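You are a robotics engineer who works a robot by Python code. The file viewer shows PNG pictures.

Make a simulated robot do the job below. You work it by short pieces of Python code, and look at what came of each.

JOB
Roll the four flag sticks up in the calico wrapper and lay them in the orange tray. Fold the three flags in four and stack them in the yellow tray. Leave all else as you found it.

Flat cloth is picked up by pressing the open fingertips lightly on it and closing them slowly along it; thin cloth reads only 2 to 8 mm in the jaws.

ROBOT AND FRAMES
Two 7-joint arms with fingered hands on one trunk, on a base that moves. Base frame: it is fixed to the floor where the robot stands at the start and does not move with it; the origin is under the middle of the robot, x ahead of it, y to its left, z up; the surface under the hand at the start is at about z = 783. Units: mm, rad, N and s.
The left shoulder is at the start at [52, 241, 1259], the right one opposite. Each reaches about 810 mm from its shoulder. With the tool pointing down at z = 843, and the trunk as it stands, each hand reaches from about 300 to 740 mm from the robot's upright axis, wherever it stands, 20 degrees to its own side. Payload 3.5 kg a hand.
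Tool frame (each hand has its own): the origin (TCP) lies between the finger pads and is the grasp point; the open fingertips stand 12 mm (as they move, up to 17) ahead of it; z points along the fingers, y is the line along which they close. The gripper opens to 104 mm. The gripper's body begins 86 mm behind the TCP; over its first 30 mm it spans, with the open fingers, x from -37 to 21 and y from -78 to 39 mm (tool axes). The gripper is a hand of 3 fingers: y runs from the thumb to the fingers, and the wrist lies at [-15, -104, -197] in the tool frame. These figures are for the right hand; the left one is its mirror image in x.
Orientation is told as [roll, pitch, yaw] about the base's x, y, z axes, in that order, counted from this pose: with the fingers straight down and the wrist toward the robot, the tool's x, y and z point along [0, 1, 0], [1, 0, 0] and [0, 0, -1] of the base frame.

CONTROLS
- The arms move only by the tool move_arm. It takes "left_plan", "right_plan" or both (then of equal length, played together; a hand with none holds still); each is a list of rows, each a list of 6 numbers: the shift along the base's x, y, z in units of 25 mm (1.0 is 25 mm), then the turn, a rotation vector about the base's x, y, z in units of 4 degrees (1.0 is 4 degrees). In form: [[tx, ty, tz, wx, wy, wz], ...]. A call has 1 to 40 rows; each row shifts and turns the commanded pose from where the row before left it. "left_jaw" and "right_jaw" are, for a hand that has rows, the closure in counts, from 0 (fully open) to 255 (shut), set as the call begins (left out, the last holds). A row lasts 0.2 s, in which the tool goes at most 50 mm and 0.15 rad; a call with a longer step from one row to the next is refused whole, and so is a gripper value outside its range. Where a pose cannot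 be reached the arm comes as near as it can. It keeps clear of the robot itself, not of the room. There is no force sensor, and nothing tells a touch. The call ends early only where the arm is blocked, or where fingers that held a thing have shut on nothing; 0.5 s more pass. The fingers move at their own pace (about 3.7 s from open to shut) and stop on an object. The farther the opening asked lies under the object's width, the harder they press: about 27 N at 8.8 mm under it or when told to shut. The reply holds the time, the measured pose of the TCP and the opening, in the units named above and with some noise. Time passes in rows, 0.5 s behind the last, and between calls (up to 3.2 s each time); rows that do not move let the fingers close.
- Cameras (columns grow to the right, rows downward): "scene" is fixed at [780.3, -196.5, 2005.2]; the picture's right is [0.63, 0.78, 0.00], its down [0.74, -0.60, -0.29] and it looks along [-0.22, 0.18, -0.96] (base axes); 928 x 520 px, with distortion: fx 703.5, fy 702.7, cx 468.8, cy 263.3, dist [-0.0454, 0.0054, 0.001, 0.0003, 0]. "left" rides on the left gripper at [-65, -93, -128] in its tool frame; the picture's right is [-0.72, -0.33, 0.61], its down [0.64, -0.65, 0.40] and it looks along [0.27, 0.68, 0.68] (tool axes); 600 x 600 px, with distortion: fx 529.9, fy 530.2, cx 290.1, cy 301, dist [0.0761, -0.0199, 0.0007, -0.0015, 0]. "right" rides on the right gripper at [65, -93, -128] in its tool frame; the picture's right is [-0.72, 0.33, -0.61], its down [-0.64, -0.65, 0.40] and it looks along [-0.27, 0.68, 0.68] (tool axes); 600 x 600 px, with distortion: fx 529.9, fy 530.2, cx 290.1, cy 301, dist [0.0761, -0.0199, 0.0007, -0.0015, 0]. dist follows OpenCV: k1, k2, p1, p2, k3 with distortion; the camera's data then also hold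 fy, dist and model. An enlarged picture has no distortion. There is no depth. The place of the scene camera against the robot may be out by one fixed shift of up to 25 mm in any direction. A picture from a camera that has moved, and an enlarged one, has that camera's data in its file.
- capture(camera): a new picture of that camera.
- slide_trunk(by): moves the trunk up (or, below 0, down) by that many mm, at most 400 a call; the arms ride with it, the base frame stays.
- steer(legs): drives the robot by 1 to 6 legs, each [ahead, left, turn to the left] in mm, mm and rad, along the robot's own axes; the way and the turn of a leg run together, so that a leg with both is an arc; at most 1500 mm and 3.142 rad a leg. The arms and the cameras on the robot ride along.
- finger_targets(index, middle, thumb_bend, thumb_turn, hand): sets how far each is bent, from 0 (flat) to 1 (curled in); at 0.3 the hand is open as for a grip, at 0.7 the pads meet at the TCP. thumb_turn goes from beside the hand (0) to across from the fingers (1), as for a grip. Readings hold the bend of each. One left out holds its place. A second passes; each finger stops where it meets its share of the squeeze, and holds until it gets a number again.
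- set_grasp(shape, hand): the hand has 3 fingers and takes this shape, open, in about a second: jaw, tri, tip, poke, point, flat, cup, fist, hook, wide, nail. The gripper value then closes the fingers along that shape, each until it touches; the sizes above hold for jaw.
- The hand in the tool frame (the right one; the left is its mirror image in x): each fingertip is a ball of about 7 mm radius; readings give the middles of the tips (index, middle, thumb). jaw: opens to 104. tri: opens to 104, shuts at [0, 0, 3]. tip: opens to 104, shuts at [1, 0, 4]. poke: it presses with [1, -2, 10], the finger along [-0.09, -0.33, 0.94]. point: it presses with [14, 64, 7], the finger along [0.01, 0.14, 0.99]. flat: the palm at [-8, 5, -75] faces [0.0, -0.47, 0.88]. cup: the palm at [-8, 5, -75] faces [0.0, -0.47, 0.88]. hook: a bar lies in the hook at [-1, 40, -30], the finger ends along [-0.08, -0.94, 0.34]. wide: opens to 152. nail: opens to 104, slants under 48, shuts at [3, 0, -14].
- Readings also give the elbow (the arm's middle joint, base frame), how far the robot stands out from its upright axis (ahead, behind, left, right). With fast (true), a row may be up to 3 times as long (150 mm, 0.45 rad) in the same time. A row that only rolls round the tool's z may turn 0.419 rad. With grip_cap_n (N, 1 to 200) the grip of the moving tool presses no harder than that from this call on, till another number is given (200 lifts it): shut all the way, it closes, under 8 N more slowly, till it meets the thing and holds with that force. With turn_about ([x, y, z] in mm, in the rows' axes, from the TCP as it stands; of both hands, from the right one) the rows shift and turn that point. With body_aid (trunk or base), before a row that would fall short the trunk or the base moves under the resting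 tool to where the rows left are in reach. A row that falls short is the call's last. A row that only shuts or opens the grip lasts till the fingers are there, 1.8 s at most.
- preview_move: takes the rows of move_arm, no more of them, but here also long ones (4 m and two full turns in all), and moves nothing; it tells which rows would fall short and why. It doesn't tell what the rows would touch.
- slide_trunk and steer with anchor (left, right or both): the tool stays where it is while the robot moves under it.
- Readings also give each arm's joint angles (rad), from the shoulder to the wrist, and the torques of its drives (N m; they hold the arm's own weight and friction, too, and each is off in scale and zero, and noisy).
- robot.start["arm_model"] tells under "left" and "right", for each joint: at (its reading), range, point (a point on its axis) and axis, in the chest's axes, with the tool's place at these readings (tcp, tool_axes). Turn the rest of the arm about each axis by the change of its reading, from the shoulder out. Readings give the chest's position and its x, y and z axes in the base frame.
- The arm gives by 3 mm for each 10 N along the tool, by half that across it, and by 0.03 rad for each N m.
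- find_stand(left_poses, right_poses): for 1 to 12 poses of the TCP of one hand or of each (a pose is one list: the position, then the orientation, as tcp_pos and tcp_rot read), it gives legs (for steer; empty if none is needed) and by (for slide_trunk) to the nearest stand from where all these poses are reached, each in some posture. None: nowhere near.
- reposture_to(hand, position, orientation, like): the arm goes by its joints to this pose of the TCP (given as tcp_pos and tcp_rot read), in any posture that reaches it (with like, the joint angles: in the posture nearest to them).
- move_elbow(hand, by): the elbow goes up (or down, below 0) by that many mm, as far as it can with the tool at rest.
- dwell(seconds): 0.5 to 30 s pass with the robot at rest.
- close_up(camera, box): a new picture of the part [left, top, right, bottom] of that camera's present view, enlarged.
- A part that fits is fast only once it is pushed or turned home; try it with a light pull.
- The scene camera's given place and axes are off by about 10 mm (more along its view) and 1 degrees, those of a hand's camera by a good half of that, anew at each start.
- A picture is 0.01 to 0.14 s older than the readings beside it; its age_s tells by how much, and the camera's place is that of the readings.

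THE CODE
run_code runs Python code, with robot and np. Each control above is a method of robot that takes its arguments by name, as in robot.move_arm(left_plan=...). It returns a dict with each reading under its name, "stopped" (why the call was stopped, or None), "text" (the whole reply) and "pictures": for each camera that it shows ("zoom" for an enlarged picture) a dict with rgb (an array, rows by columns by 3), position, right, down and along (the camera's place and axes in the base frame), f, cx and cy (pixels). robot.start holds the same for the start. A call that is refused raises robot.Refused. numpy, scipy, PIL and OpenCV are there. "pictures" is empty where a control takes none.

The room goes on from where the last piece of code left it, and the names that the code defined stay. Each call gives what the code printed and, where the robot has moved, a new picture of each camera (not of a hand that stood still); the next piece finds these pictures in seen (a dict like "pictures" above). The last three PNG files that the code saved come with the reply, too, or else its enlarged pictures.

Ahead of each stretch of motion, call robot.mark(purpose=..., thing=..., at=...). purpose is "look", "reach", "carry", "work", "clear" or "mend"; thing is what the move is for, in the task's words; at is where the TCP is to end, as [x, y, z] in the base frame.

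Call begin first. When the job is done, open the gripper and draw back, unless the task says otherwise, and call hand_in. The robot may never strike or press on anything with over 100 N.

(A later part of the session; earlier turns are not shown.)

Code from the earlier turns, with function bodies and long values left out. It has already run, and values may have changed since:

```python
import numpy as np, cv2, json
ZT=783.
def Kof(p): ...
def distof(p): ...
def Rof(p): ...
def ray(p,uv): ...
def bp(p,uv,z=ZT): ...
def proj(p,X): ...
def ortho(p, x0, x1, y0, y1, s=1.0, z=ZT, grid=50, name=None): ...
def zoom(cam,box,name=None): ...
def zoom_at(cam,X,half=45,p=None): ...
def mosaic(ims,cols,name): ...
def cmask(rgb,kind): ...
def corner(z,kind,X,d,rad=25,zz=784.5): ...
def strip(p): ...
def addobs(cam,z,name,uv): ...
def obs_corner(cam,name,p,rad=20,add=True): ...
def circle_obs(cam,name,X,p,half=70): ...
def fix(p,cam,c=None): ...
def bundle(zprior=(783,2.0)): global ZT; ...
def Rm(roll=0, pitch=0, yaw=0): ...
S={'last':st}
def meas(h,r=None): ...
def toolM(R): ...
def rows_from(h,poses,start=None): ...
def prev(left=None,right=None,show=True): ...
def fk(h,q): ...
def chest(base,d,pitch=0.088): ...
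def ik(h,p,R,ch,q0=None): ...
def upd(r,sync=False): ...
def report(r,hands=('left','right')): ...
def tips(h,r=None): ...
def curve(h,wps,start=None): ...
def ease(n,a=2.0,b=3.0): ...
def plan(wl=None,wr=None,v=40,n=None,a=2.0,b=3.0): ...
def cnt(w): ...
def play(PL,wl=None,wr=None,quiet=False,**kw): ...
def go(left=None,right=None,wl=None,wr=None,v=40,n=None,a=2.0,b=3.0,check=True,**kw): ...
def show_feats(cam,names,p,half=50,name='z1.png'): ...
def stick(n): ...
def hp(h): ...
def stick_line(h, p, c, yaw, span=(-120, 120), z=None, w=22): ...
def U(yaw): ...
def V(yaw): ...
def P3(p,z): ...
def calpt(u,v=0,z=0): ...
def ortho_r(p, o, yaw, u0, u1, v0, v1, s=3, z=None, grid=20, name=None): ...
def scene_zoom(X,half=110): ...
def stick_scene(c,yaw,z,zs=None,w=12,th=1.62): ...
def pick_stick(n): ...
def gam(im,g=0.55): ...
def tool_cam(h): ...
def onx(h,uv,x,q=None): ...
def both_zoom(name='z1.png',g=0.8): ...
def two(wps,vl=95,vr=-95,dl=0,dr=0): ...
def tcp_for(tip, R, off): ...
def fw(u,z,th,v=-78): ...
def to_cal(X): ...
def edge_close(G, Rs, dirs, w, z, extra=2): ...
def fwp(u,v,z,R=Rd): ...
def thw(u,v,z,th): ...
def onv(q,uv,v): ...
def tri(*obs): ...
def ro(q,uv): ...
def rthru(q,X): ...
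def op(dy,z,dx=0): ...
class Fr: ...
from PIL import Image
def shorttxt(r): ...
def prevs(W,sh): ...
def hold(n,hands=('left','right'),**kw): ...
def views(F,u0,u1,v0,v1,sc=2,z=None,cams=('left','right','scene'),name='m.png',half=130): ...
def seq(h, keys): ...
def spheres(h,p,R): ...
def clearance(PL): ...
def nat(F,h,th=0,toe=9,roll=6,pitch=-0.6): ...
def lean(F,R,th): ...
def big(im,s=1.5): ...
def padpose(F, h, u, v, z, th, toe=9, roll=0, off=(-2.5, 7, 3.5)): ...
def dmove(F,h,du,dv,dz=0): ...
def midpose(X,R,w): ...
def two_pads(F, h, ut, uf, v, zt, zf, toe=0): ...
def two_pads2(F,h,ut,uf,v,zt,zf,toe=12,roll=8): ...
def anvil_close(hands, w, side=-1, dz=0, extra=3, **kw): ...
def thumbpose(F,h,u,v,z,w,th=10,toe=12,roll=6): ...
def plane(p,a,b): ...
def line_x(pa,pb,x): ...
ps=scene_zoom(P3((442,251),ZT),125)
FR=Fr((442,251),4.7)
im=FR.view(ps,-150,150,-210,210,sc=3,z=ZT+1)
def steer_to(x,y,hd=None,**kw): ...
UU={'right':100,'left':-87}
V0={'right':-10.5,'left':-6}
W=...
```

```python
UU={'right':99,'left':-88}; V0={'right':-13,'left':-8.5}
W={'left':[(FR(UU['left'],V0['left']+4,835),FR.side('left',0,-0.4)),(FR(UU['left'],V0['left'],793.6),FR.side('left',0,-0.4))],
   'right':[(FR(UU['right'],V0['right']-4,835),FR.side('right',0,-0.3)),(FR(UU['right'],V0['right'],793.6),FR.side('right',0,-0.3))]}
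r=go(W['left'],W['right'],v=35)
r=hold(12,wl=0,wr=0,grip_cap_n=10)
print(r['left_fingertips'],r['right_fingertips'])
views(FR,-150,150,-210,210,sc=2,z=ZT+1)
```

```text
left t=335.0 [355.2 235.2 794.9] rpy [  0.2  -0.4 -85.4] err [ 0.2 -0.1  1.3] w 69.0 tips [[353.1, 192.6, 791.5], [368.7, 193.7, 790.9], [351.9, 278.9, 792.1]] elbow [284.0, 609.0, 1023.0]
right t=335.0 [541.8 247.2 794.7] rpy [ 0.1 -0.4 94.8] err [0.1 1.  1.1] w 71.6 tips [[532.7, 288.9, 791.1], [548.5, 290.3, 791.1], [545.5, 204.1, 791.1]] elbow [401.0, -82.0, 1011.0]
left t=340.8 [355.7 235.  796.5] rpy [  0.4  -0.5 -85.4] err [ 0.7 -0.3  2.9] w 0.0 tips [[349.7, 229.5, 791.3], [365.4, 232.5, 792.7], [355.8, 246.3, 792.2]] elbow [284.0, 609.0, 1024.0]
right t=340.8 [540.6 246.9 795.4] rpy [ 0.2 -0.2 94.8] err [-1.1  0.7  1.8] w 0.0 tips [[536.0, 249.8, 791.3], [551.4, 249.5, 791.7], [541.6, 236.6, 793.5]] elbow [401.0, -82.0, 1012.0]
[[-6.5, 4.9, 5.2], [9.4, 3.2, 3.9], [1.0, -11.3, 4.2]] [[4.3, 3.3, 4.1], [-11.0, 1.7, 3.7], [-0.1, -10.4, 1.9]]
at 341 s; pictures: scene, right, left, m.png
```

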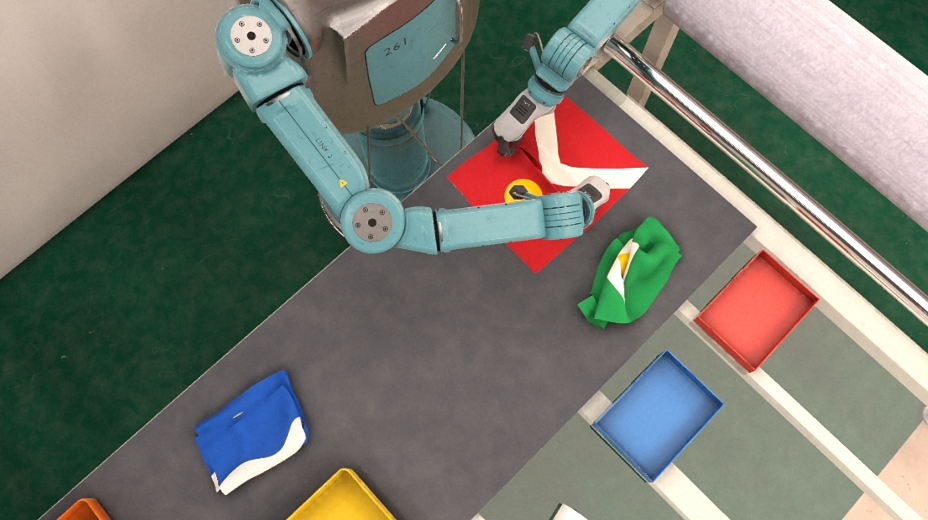

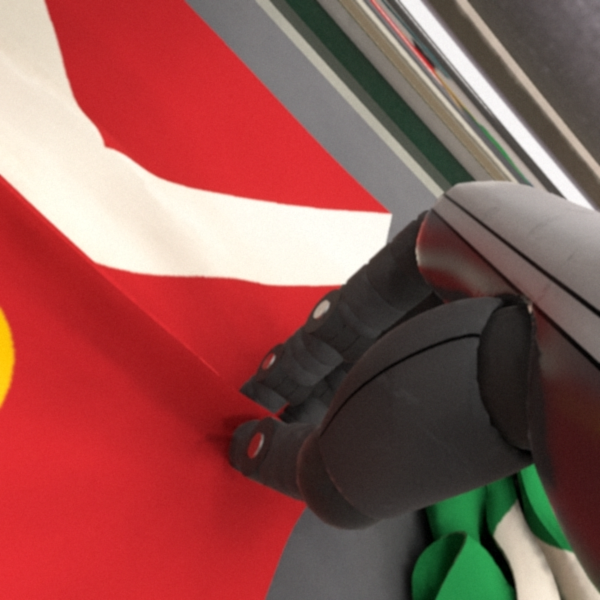

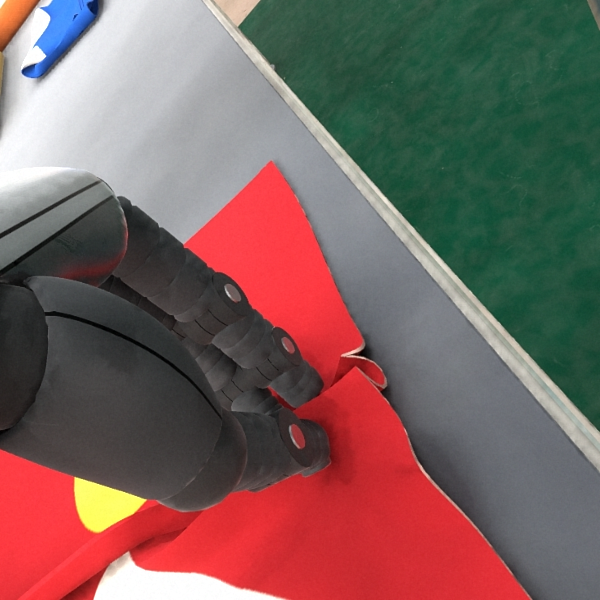

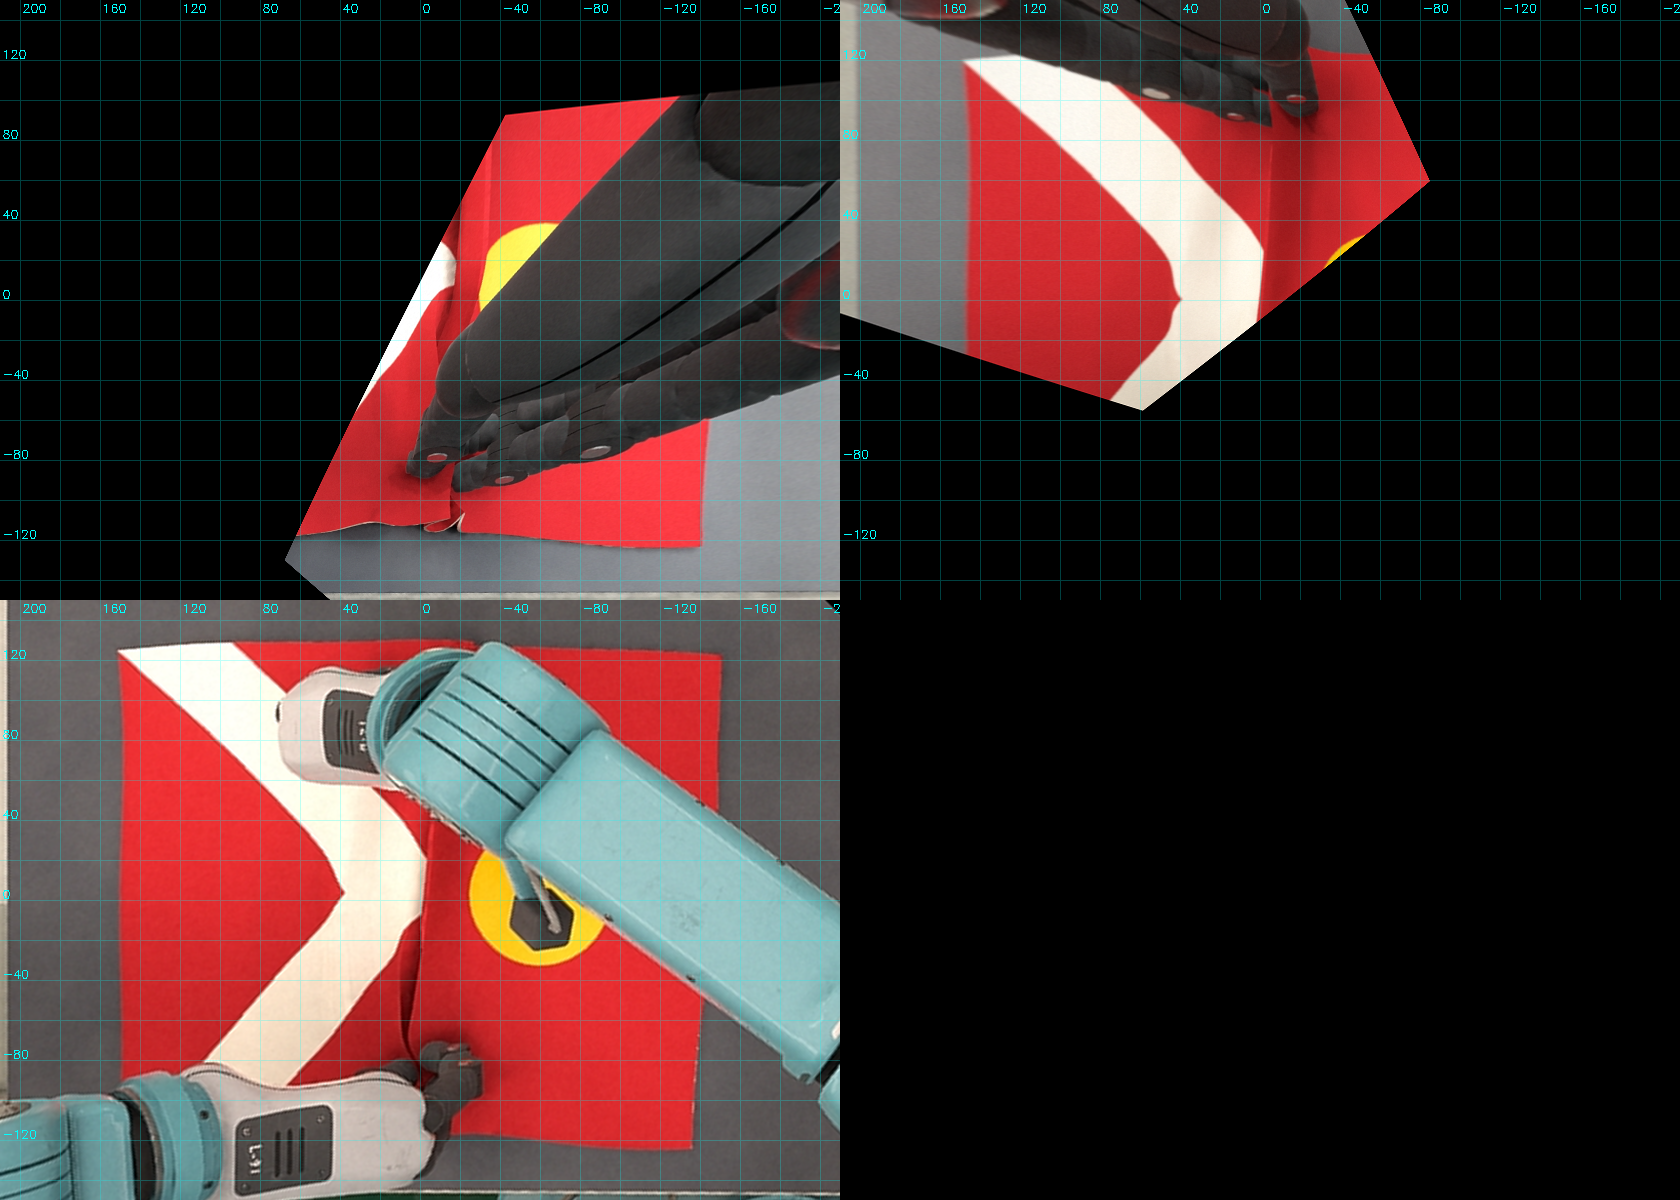

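```python
robot.mark(purpose='work',thing='red flag, first fold',at=FR(99,-50,802).tolist())
VO={'left':-3,'right':4}
W={h:[(FR(UU[h],V0[h]-6,830),FR.side(h,0)),(FR(UU[h],-90+VO[h],920),FR.side(h,0)),(FR(UU[h],-235+VO[h],972),FR.side(h,0))] for h in UU}
r=go(W['left'],W['right'],v=30)
ps=scene_zoom(FR(0,-200,880),100); Image.fromarray(ps['rgb']).save('z.png')
```

```text
left t=343.9 [374.2   7.2 972. ] rpy [  0.1  -0.2 -85.4] err [0.4 0.6 0. ] w 0.0 tips [[369.0, 3.2, 968.0], [384.3, 6.7, 966.8], [374.1, 17.5, 969.1]] elbow [393.0, 389.0, 1121.0]
right t=343.9 [559.2  30.2 971.8] rpy [ 0.1 -0.3 94.7] err [-0.4  1.3 -0.2] w 0.0 tips [[554.6, 33.2, 967.7], [570.0, 32.8, 968.1], [560.1, 19.9, 969.8]] elbow [373.0, -242.0, 1091.0]
at 344 s; pictures: scene, right, left, z.png
```

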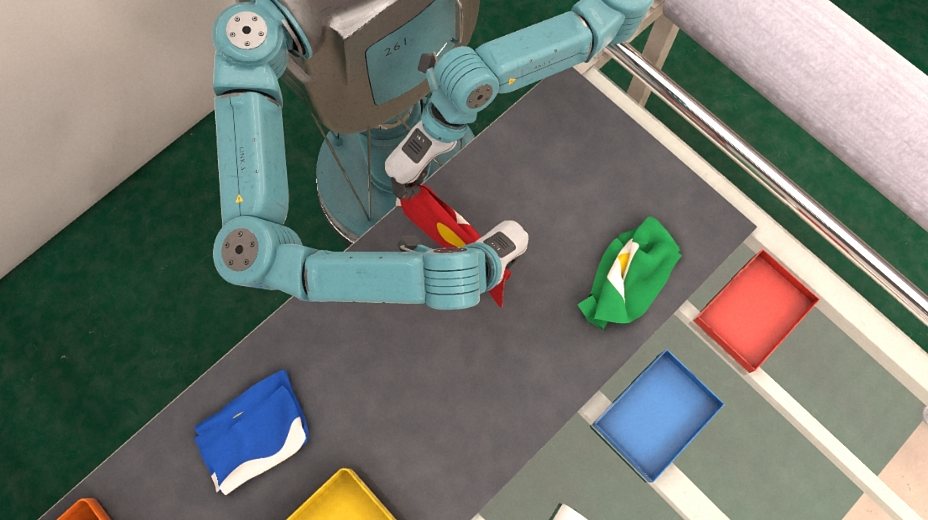

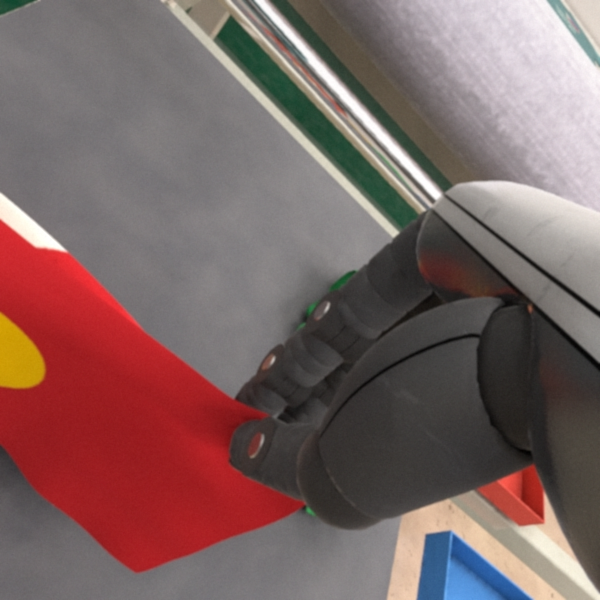

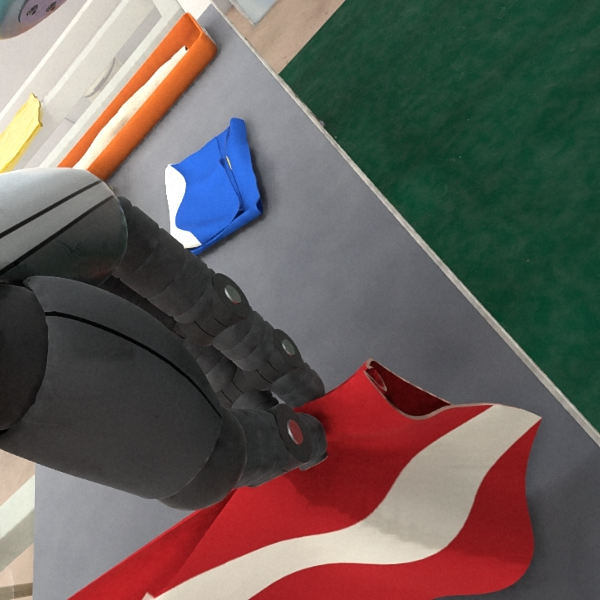

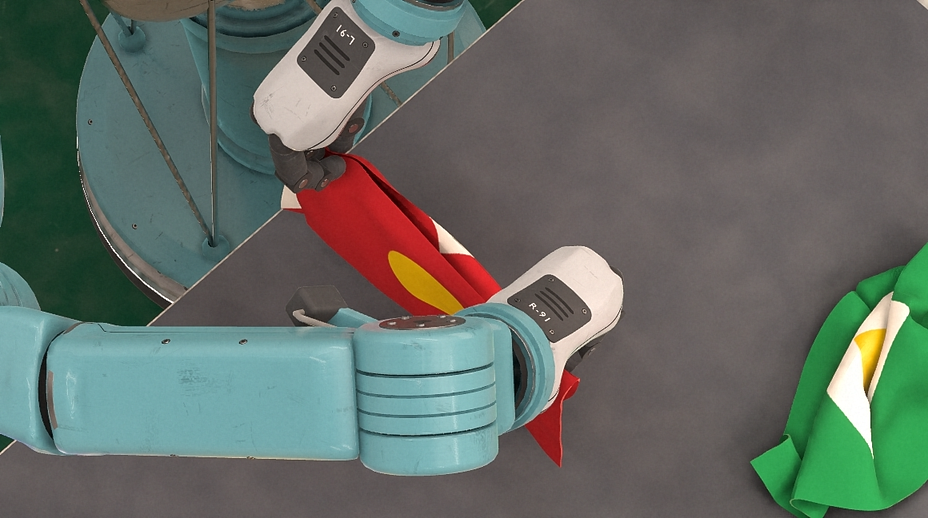

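```python
W={h:[(FR(UU[h],-195+VO[h],945),FR.side(h,3)),(FR(UU[h],-120+VO[h],870),FR.side(h,15)),(FR(UU[h],-40+VO[h],803),FR.side(h,27))] for h in UU}
r=go(W['left'],W['right'],v=20)
views(FR,-150,150,-260,40,sc=2.8,z=ZT+2,half=110)
```

```text
left t=349.3 [358.1 201.8 803.2] rpy [  0.2 -27.1 -85.3] err [0.3 0.9 0.2] w 0.0 tips [[353.0, 196.3, 801.3], [368.9, 197.6, 800.1], [358.2, 209.7, 795.9]] elbow [251.0, 631.0, 1013.0]
right t=349.3 [543.5 224.2 802.7] rpy [-0.1 26.4 94.6] err [-0.1  1.  -0.3] w 0.0 tips [[539.1, 225.0, 797.6], [554.5, 225.0, 798.6], [544.4, 214.1, 805.6]] elbow [410.0, -16.0, 1053.0]
at 349 s; pictures: scene, right, left, m.png
```

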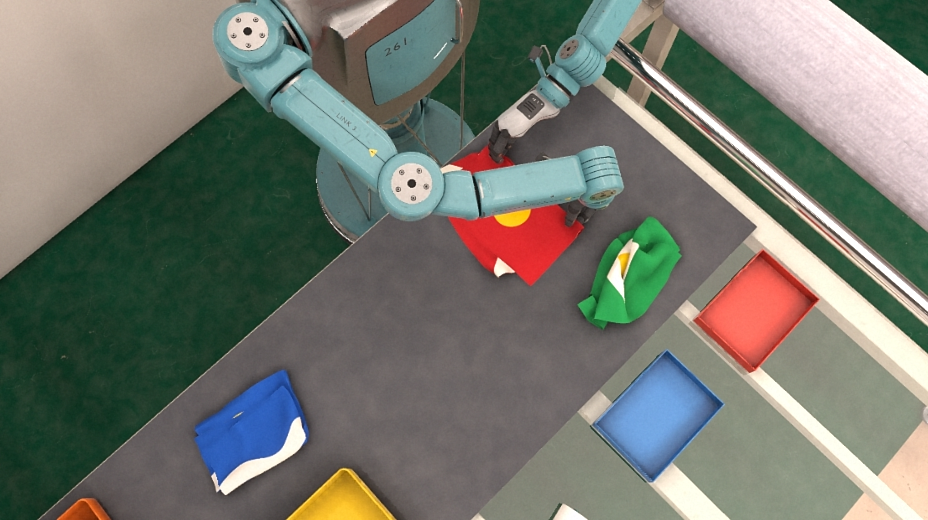

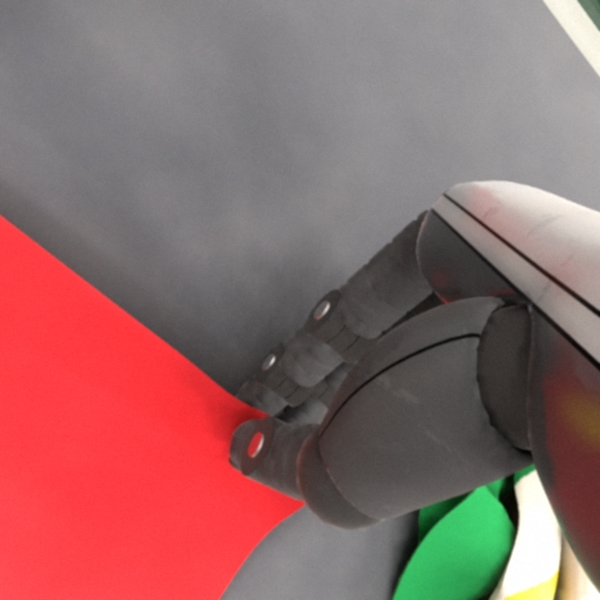

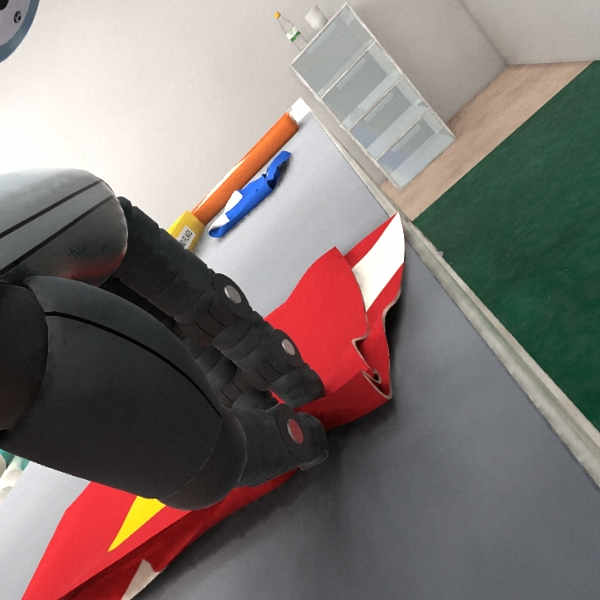

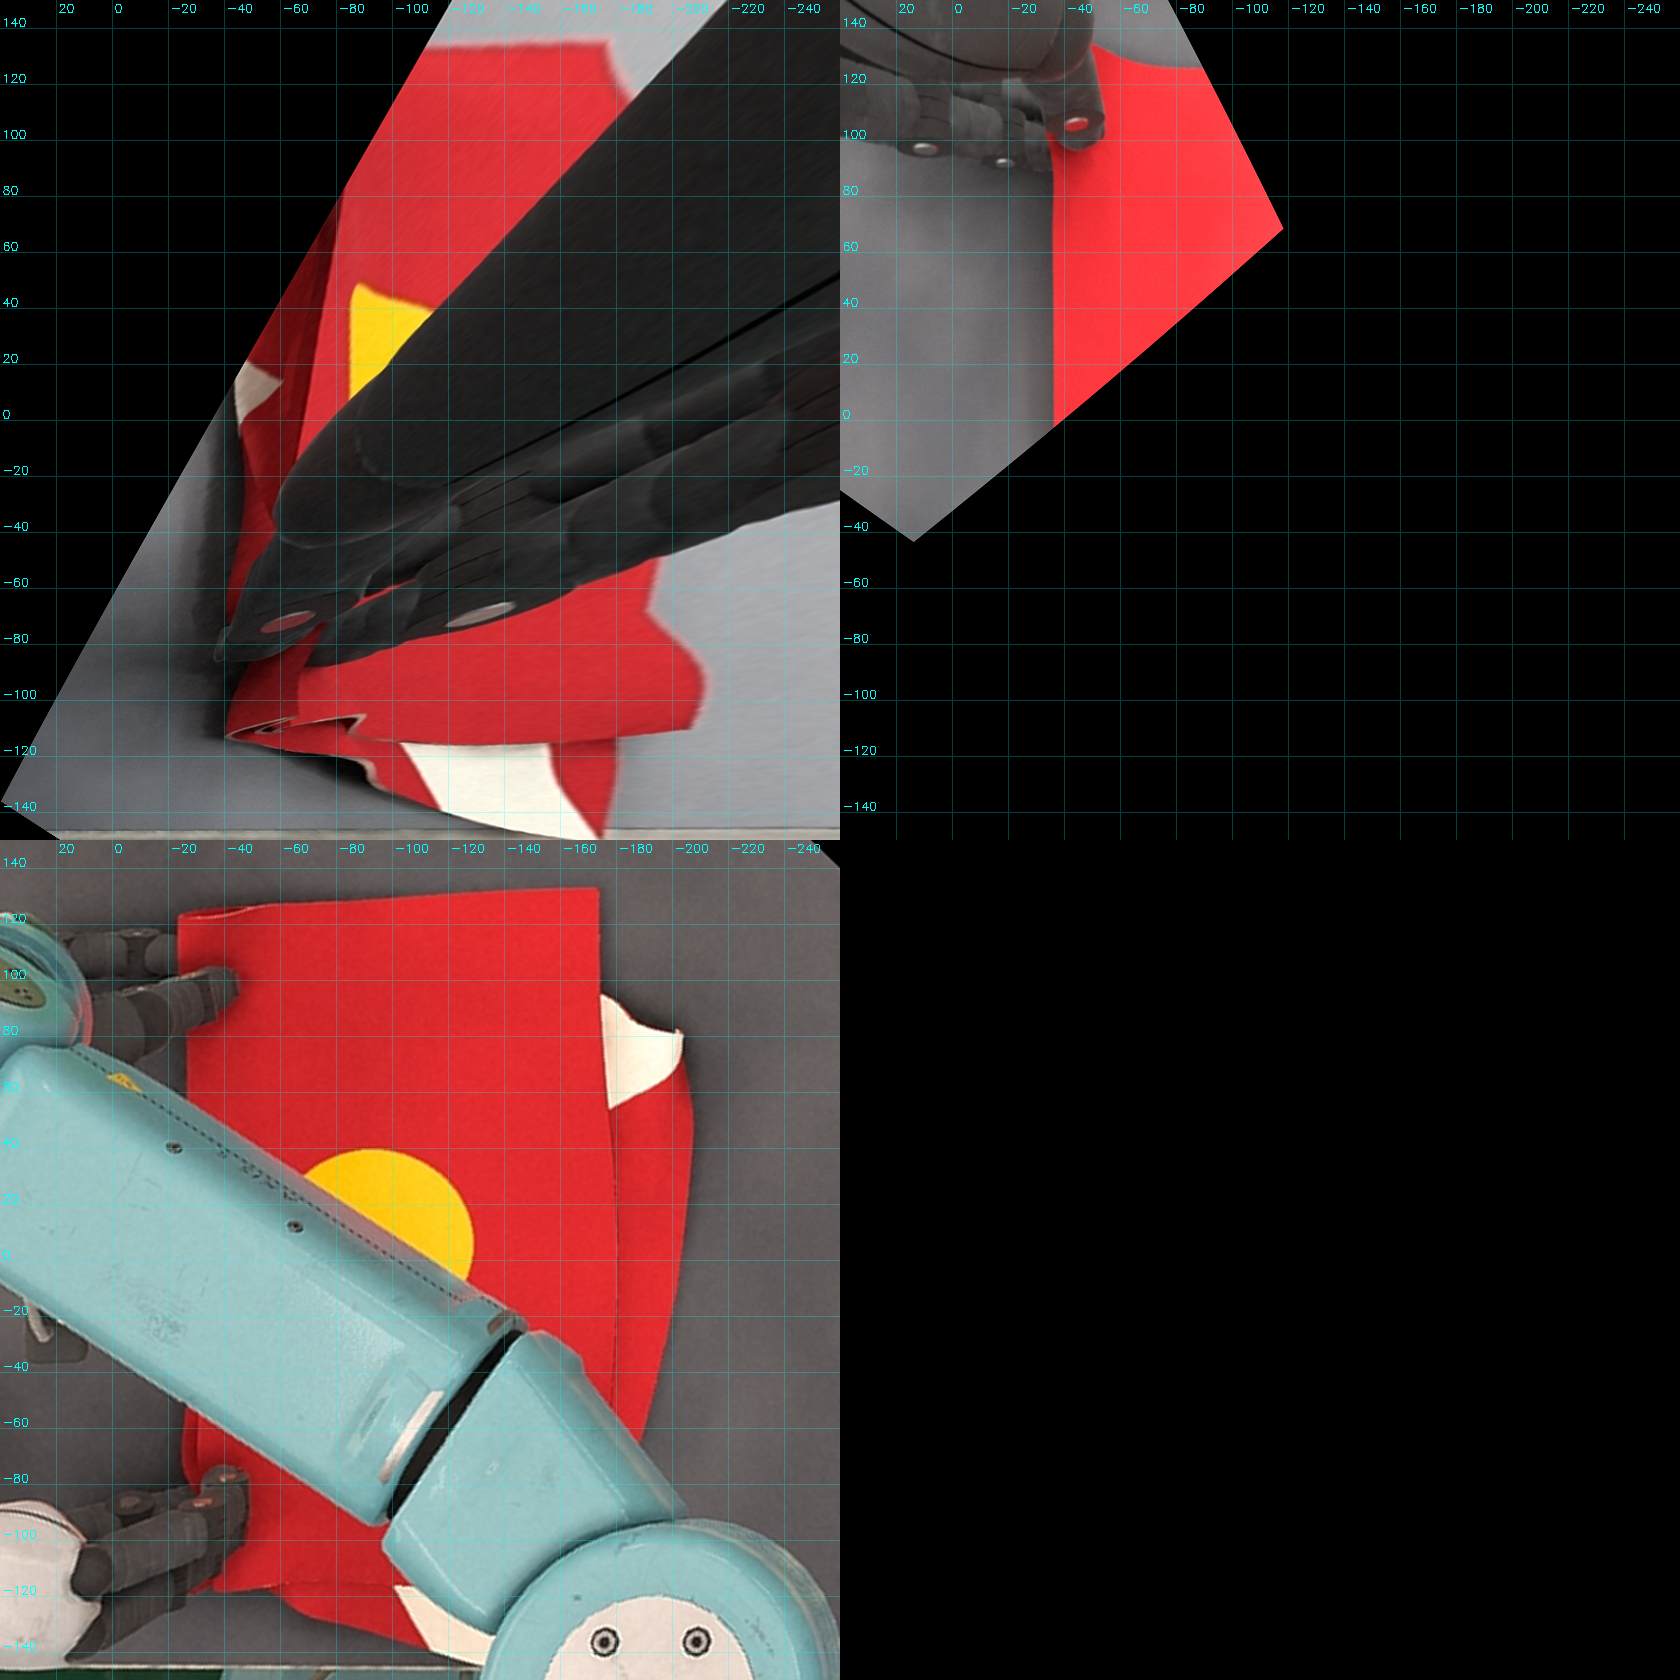

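```python
UU={'right':105,'left':-85}
def zpath(h,zt=1130):
    u=UU[h]
    return [(FR(u,-40,835),FR.side(h,10)),(FR(u,-155,830),FR.side(h,0)),(FR(u,-155,794),FR.side(h,0)),(FR(u,-200,960),FR.side(h,0)),(FR(u,-232,zt),FR.side(h,0)),(FR(u,-200,zt-50),FR.side(h,0)),(FR(u,-120,zt-60),FR.side(h,0)),(FR(u,28,935),FR.side(h,0)),(FR(u,-50,870),FR.side(h,-10)),(FR(u,-127,802),FR.side(h,-25)),(FR(u,-165,815),FR.side(h,-15))]
W={h:zpath(h) for h in UU}
r=prev(W['left'],W['right'],show=False); print(shorttxt(r))
for dz in (60,120): print(dz,prevs(W,(0,0,dz)))
```

```text
OK
60 OK
120 OK
at 349 s; pictures: scene
```

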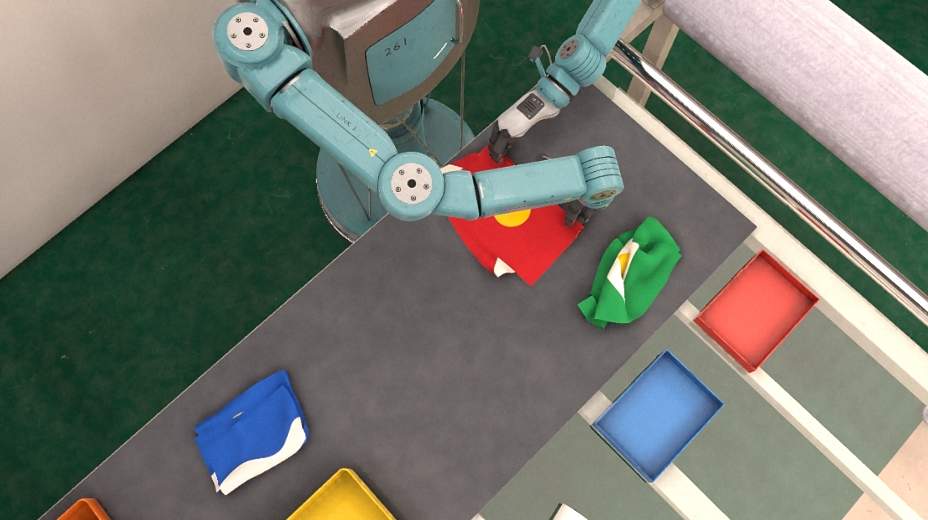

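```python
robot.mark(purpose='mend',thing='red flag, take the free edge and refold',at=FR(105,-155,794).tolist())
PL={h:seq(h,[(2,dmove(FR,h,0,5,3),FR.side(h,24)),(2,dmove(FR,h,0,10,22),FR.side(h,18))]) for h in UU}
for h in UU:
    cv,Lc=curve(h,[(FR(UU[h],-70,850),FR.side(h,5)),(FR(UU[h],-150,838),FR.side(h,0))],start=PL[h][-1])
    PL[h]+=[cv(t) for t in ease(7,1,3)]
r=play(PL,wl=46,wr=46)
views(FR,-160,150,-260,40,sc=2.8,z=ZT+2,half=110)
```

```text
right t=352.1 [559.  111.3 838.4] rpy [-0.1 -0.2 94.6] err [0.1 1.2 0.4] w 45.2 tips [[550.9, 141.4, 833.8], [568.2, 142.0, 834.7], [562.5, 80.8, 835.5]] elbow [383.0, -189.0, 1026.0]
left t=352.1 [369.2  95.9 838.1] rpy [  0.   -0.3 -85.3] err [-0.4  1.4  0.1] w 44.4 tips [[365.5, 65.4, 834.4], [382.0, 67.1, 834.5], [366.5, 127.2, 834.3]] elbow [374.0, 481.0, 1060.0]
at 352 s; pictures: scene, right, left, m.png
```

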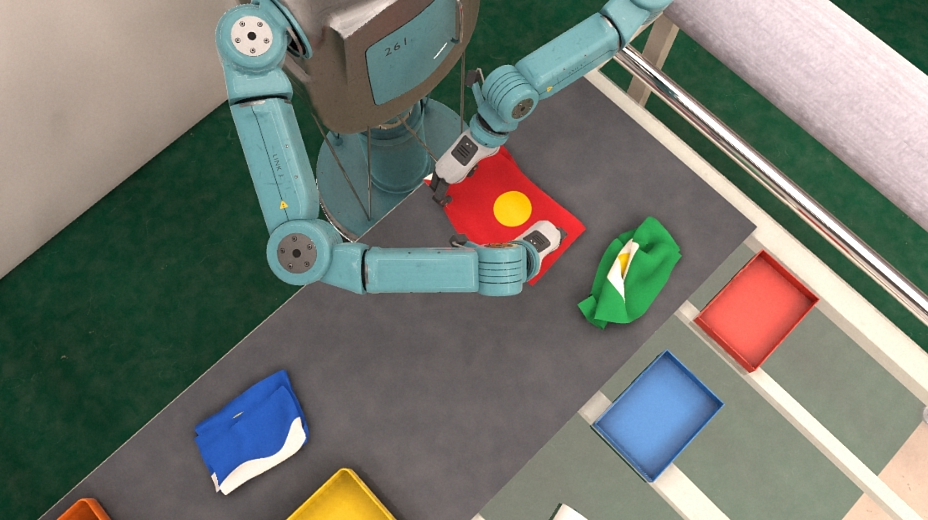

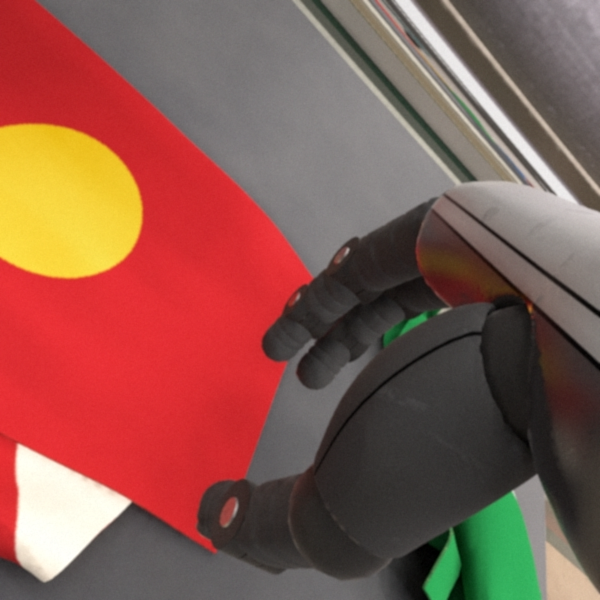

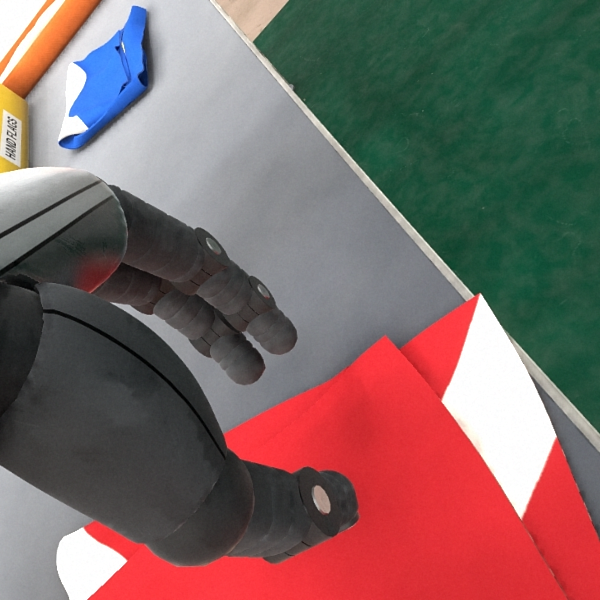

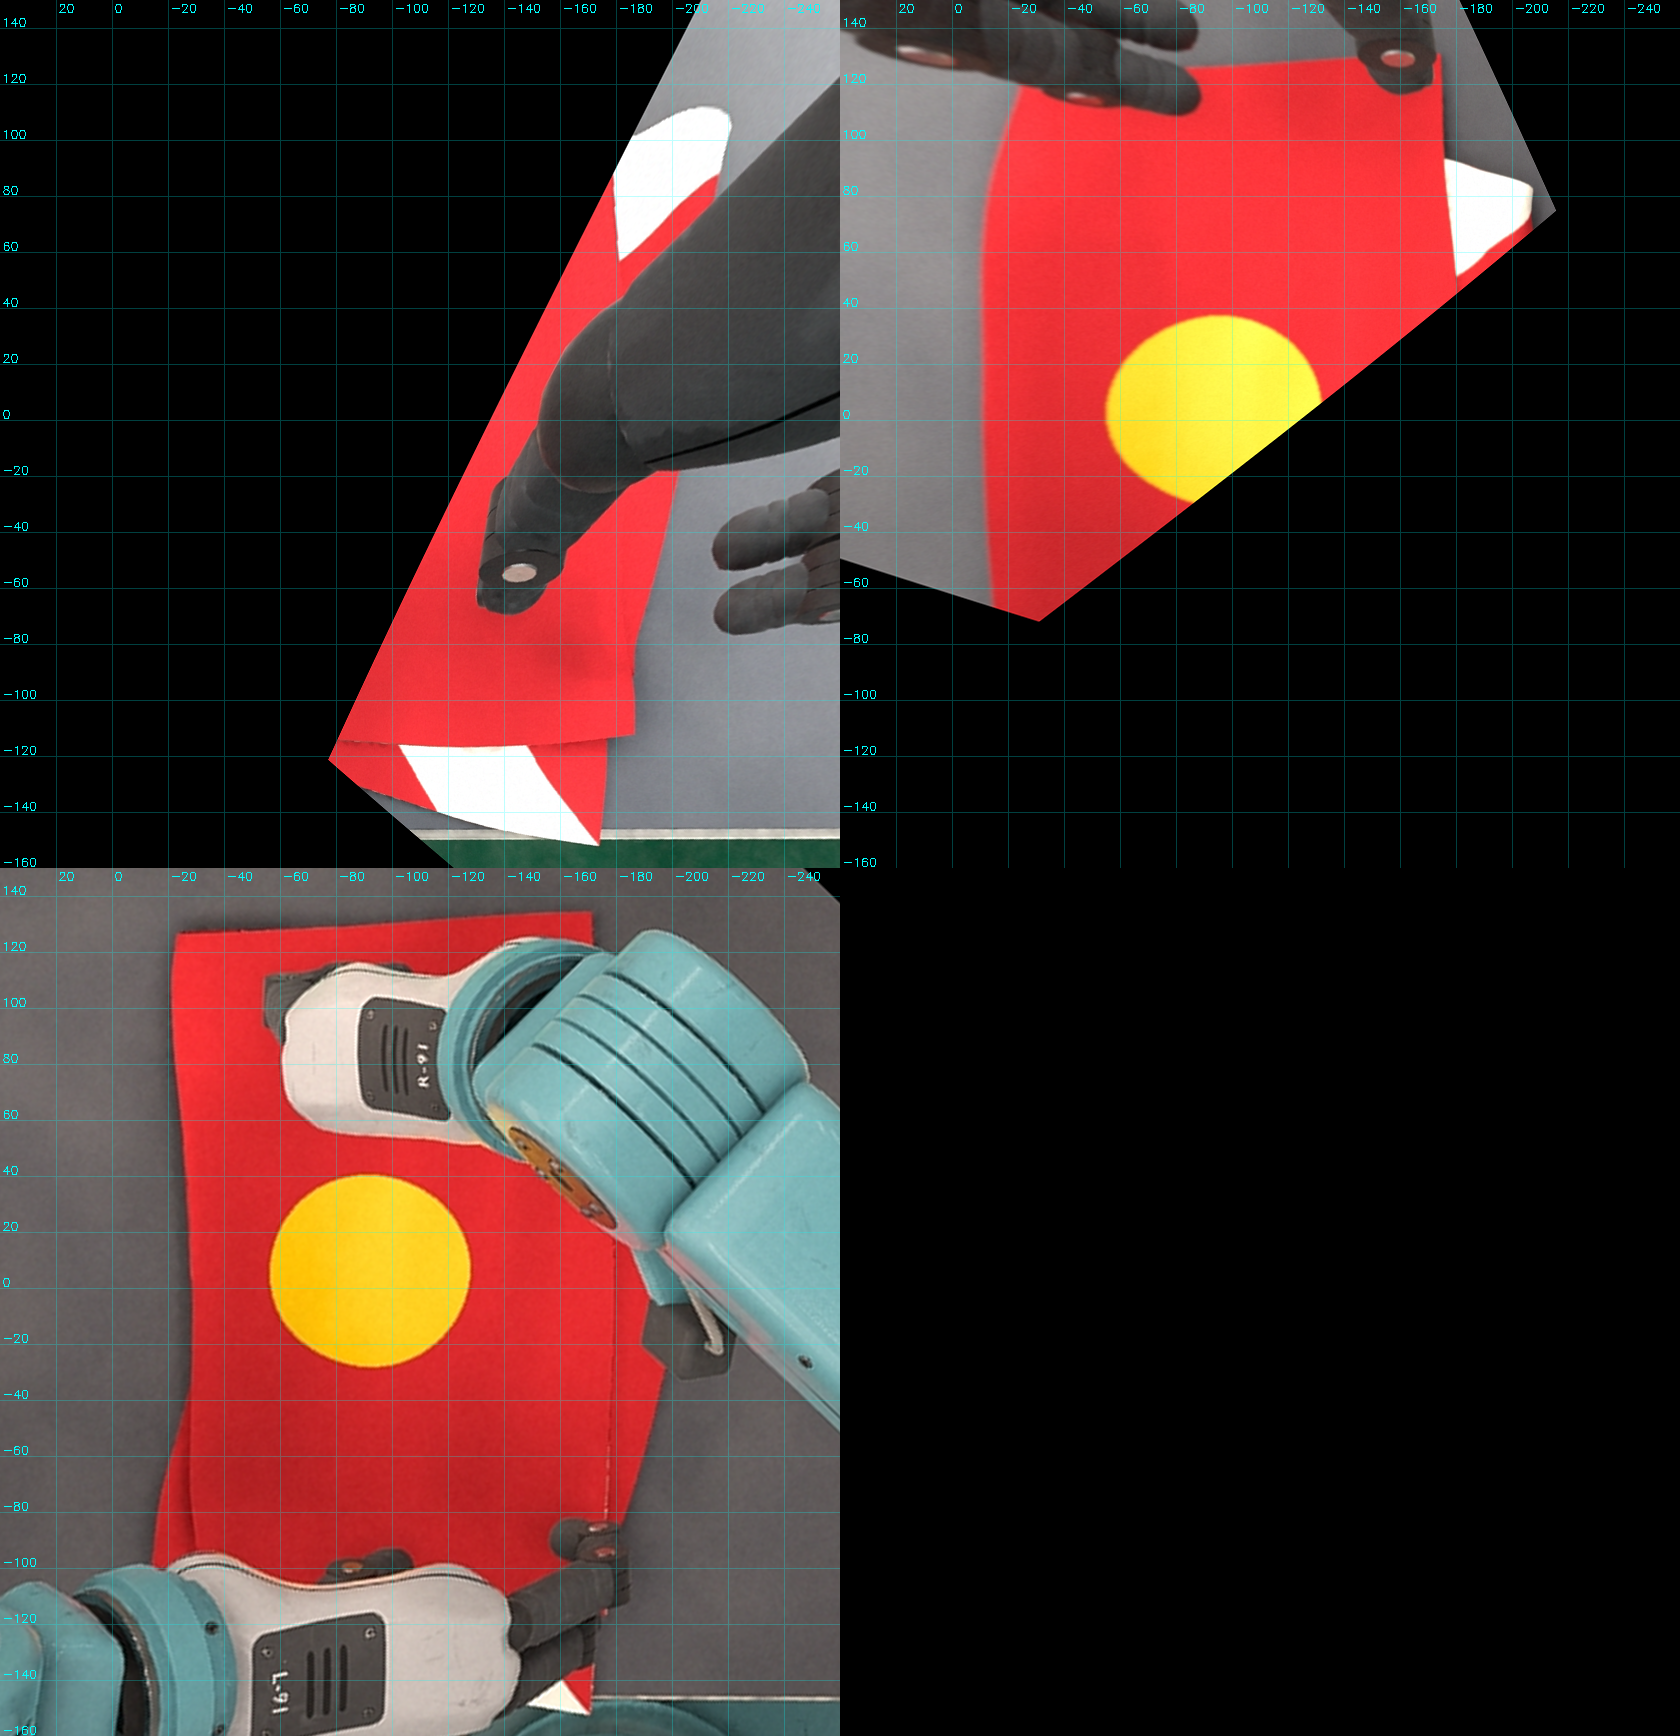

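```python
UU={'right':106,'left':-91}; V0={'right':-138,'left':-144}
W={'left':[(FR(UU['left'],V0['left'],815),FR.side('left',0,-0.2)),(FR(UU['left'],V0['left'],794.6),FR.side('left',0,-0.2))],
   'right':[(FR(UU['right'],V0['right'],815),FR.side('right',0,-0.4)),(FR(UU['right'],V0['right'],793.6),FR.side('right',0,-0.4))]}
r=go(W['left'],W['right'],v=25,wl=49,wr=49)
print(FR.inv(tips('left')).round(1),FR.inv(tips('right')).round(1))
r=hold(9,wl=0,wr=0,grip_cap_n=10)
print(r['left_fingertips'],r['right_fingertips'])
views(FR,-160,150,-260,40,sc=2.8,z=ZT+2,half=110)
```

```text
left t=353.4 [363.2 100.3 796.4] rpy [  0.2  -0.6 -85.3] err [0.1 0.3 1.8] w 47.8 tips [[360.2, 69.1, 792.3], [376.6, 69.4, 792.7], [360.8, 132.8, 793.3]] elbow [364.0, 484.0, 1033.0]
right t=353.4 [559.1 123.5 795.3] rpy [-0.2 -0.3 94.6] err [0.1 1.4 1.7] w 47.6 tips [[550.6, 153.7, 791.8], [567.5, 155.5, 791.8], [561.8, 91.4, 792.3]] elbow [381.0, -174.0, 1009.0]
[[ -96.5 -174.6  792.3]
 [ -80.1 -175.7  792.7]
 [ -90.6 -111.2  793.3]] [[ 100.2 -105.8  791.8]
 [ 117.2 -105.5  791.8]
 [ 106.3 -168.9  792.3]]
left t=357.6 [363.4 100.5 796.7] rpy [  0.2  -0.4 -85.3] err [0.3 0.5 2.1] w 0.0 tips [[358.9, 91.3, 793.3], [375.4, 97.6, 792.3], [364.0, 108.0, 792.6]] elbow [365.0, 484.1, 1034.0]
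right t=357.6 [559.  122.9 795.3] rpy [-0.2 -0.1 94.5] err [0.  0.8 1.7] w 0.0 tips [[552.5, 131.7, 792.1], [570.6, 126.7, 791.9], [560.1, 114.2, 792.0]] elbow [381.0, -174.0, 1009.0]
[[-5.2, 8.8, 3.4], [11.7, 3.8, 4.5], [1.2, -7.5, 4.1]] [[5.8, 9.3, 3.2], [-11.9, 2.9, 3.4], [-0.4, -8.8, 3.3]]
at 358 s; pictures: scene, right, left, m.png
```

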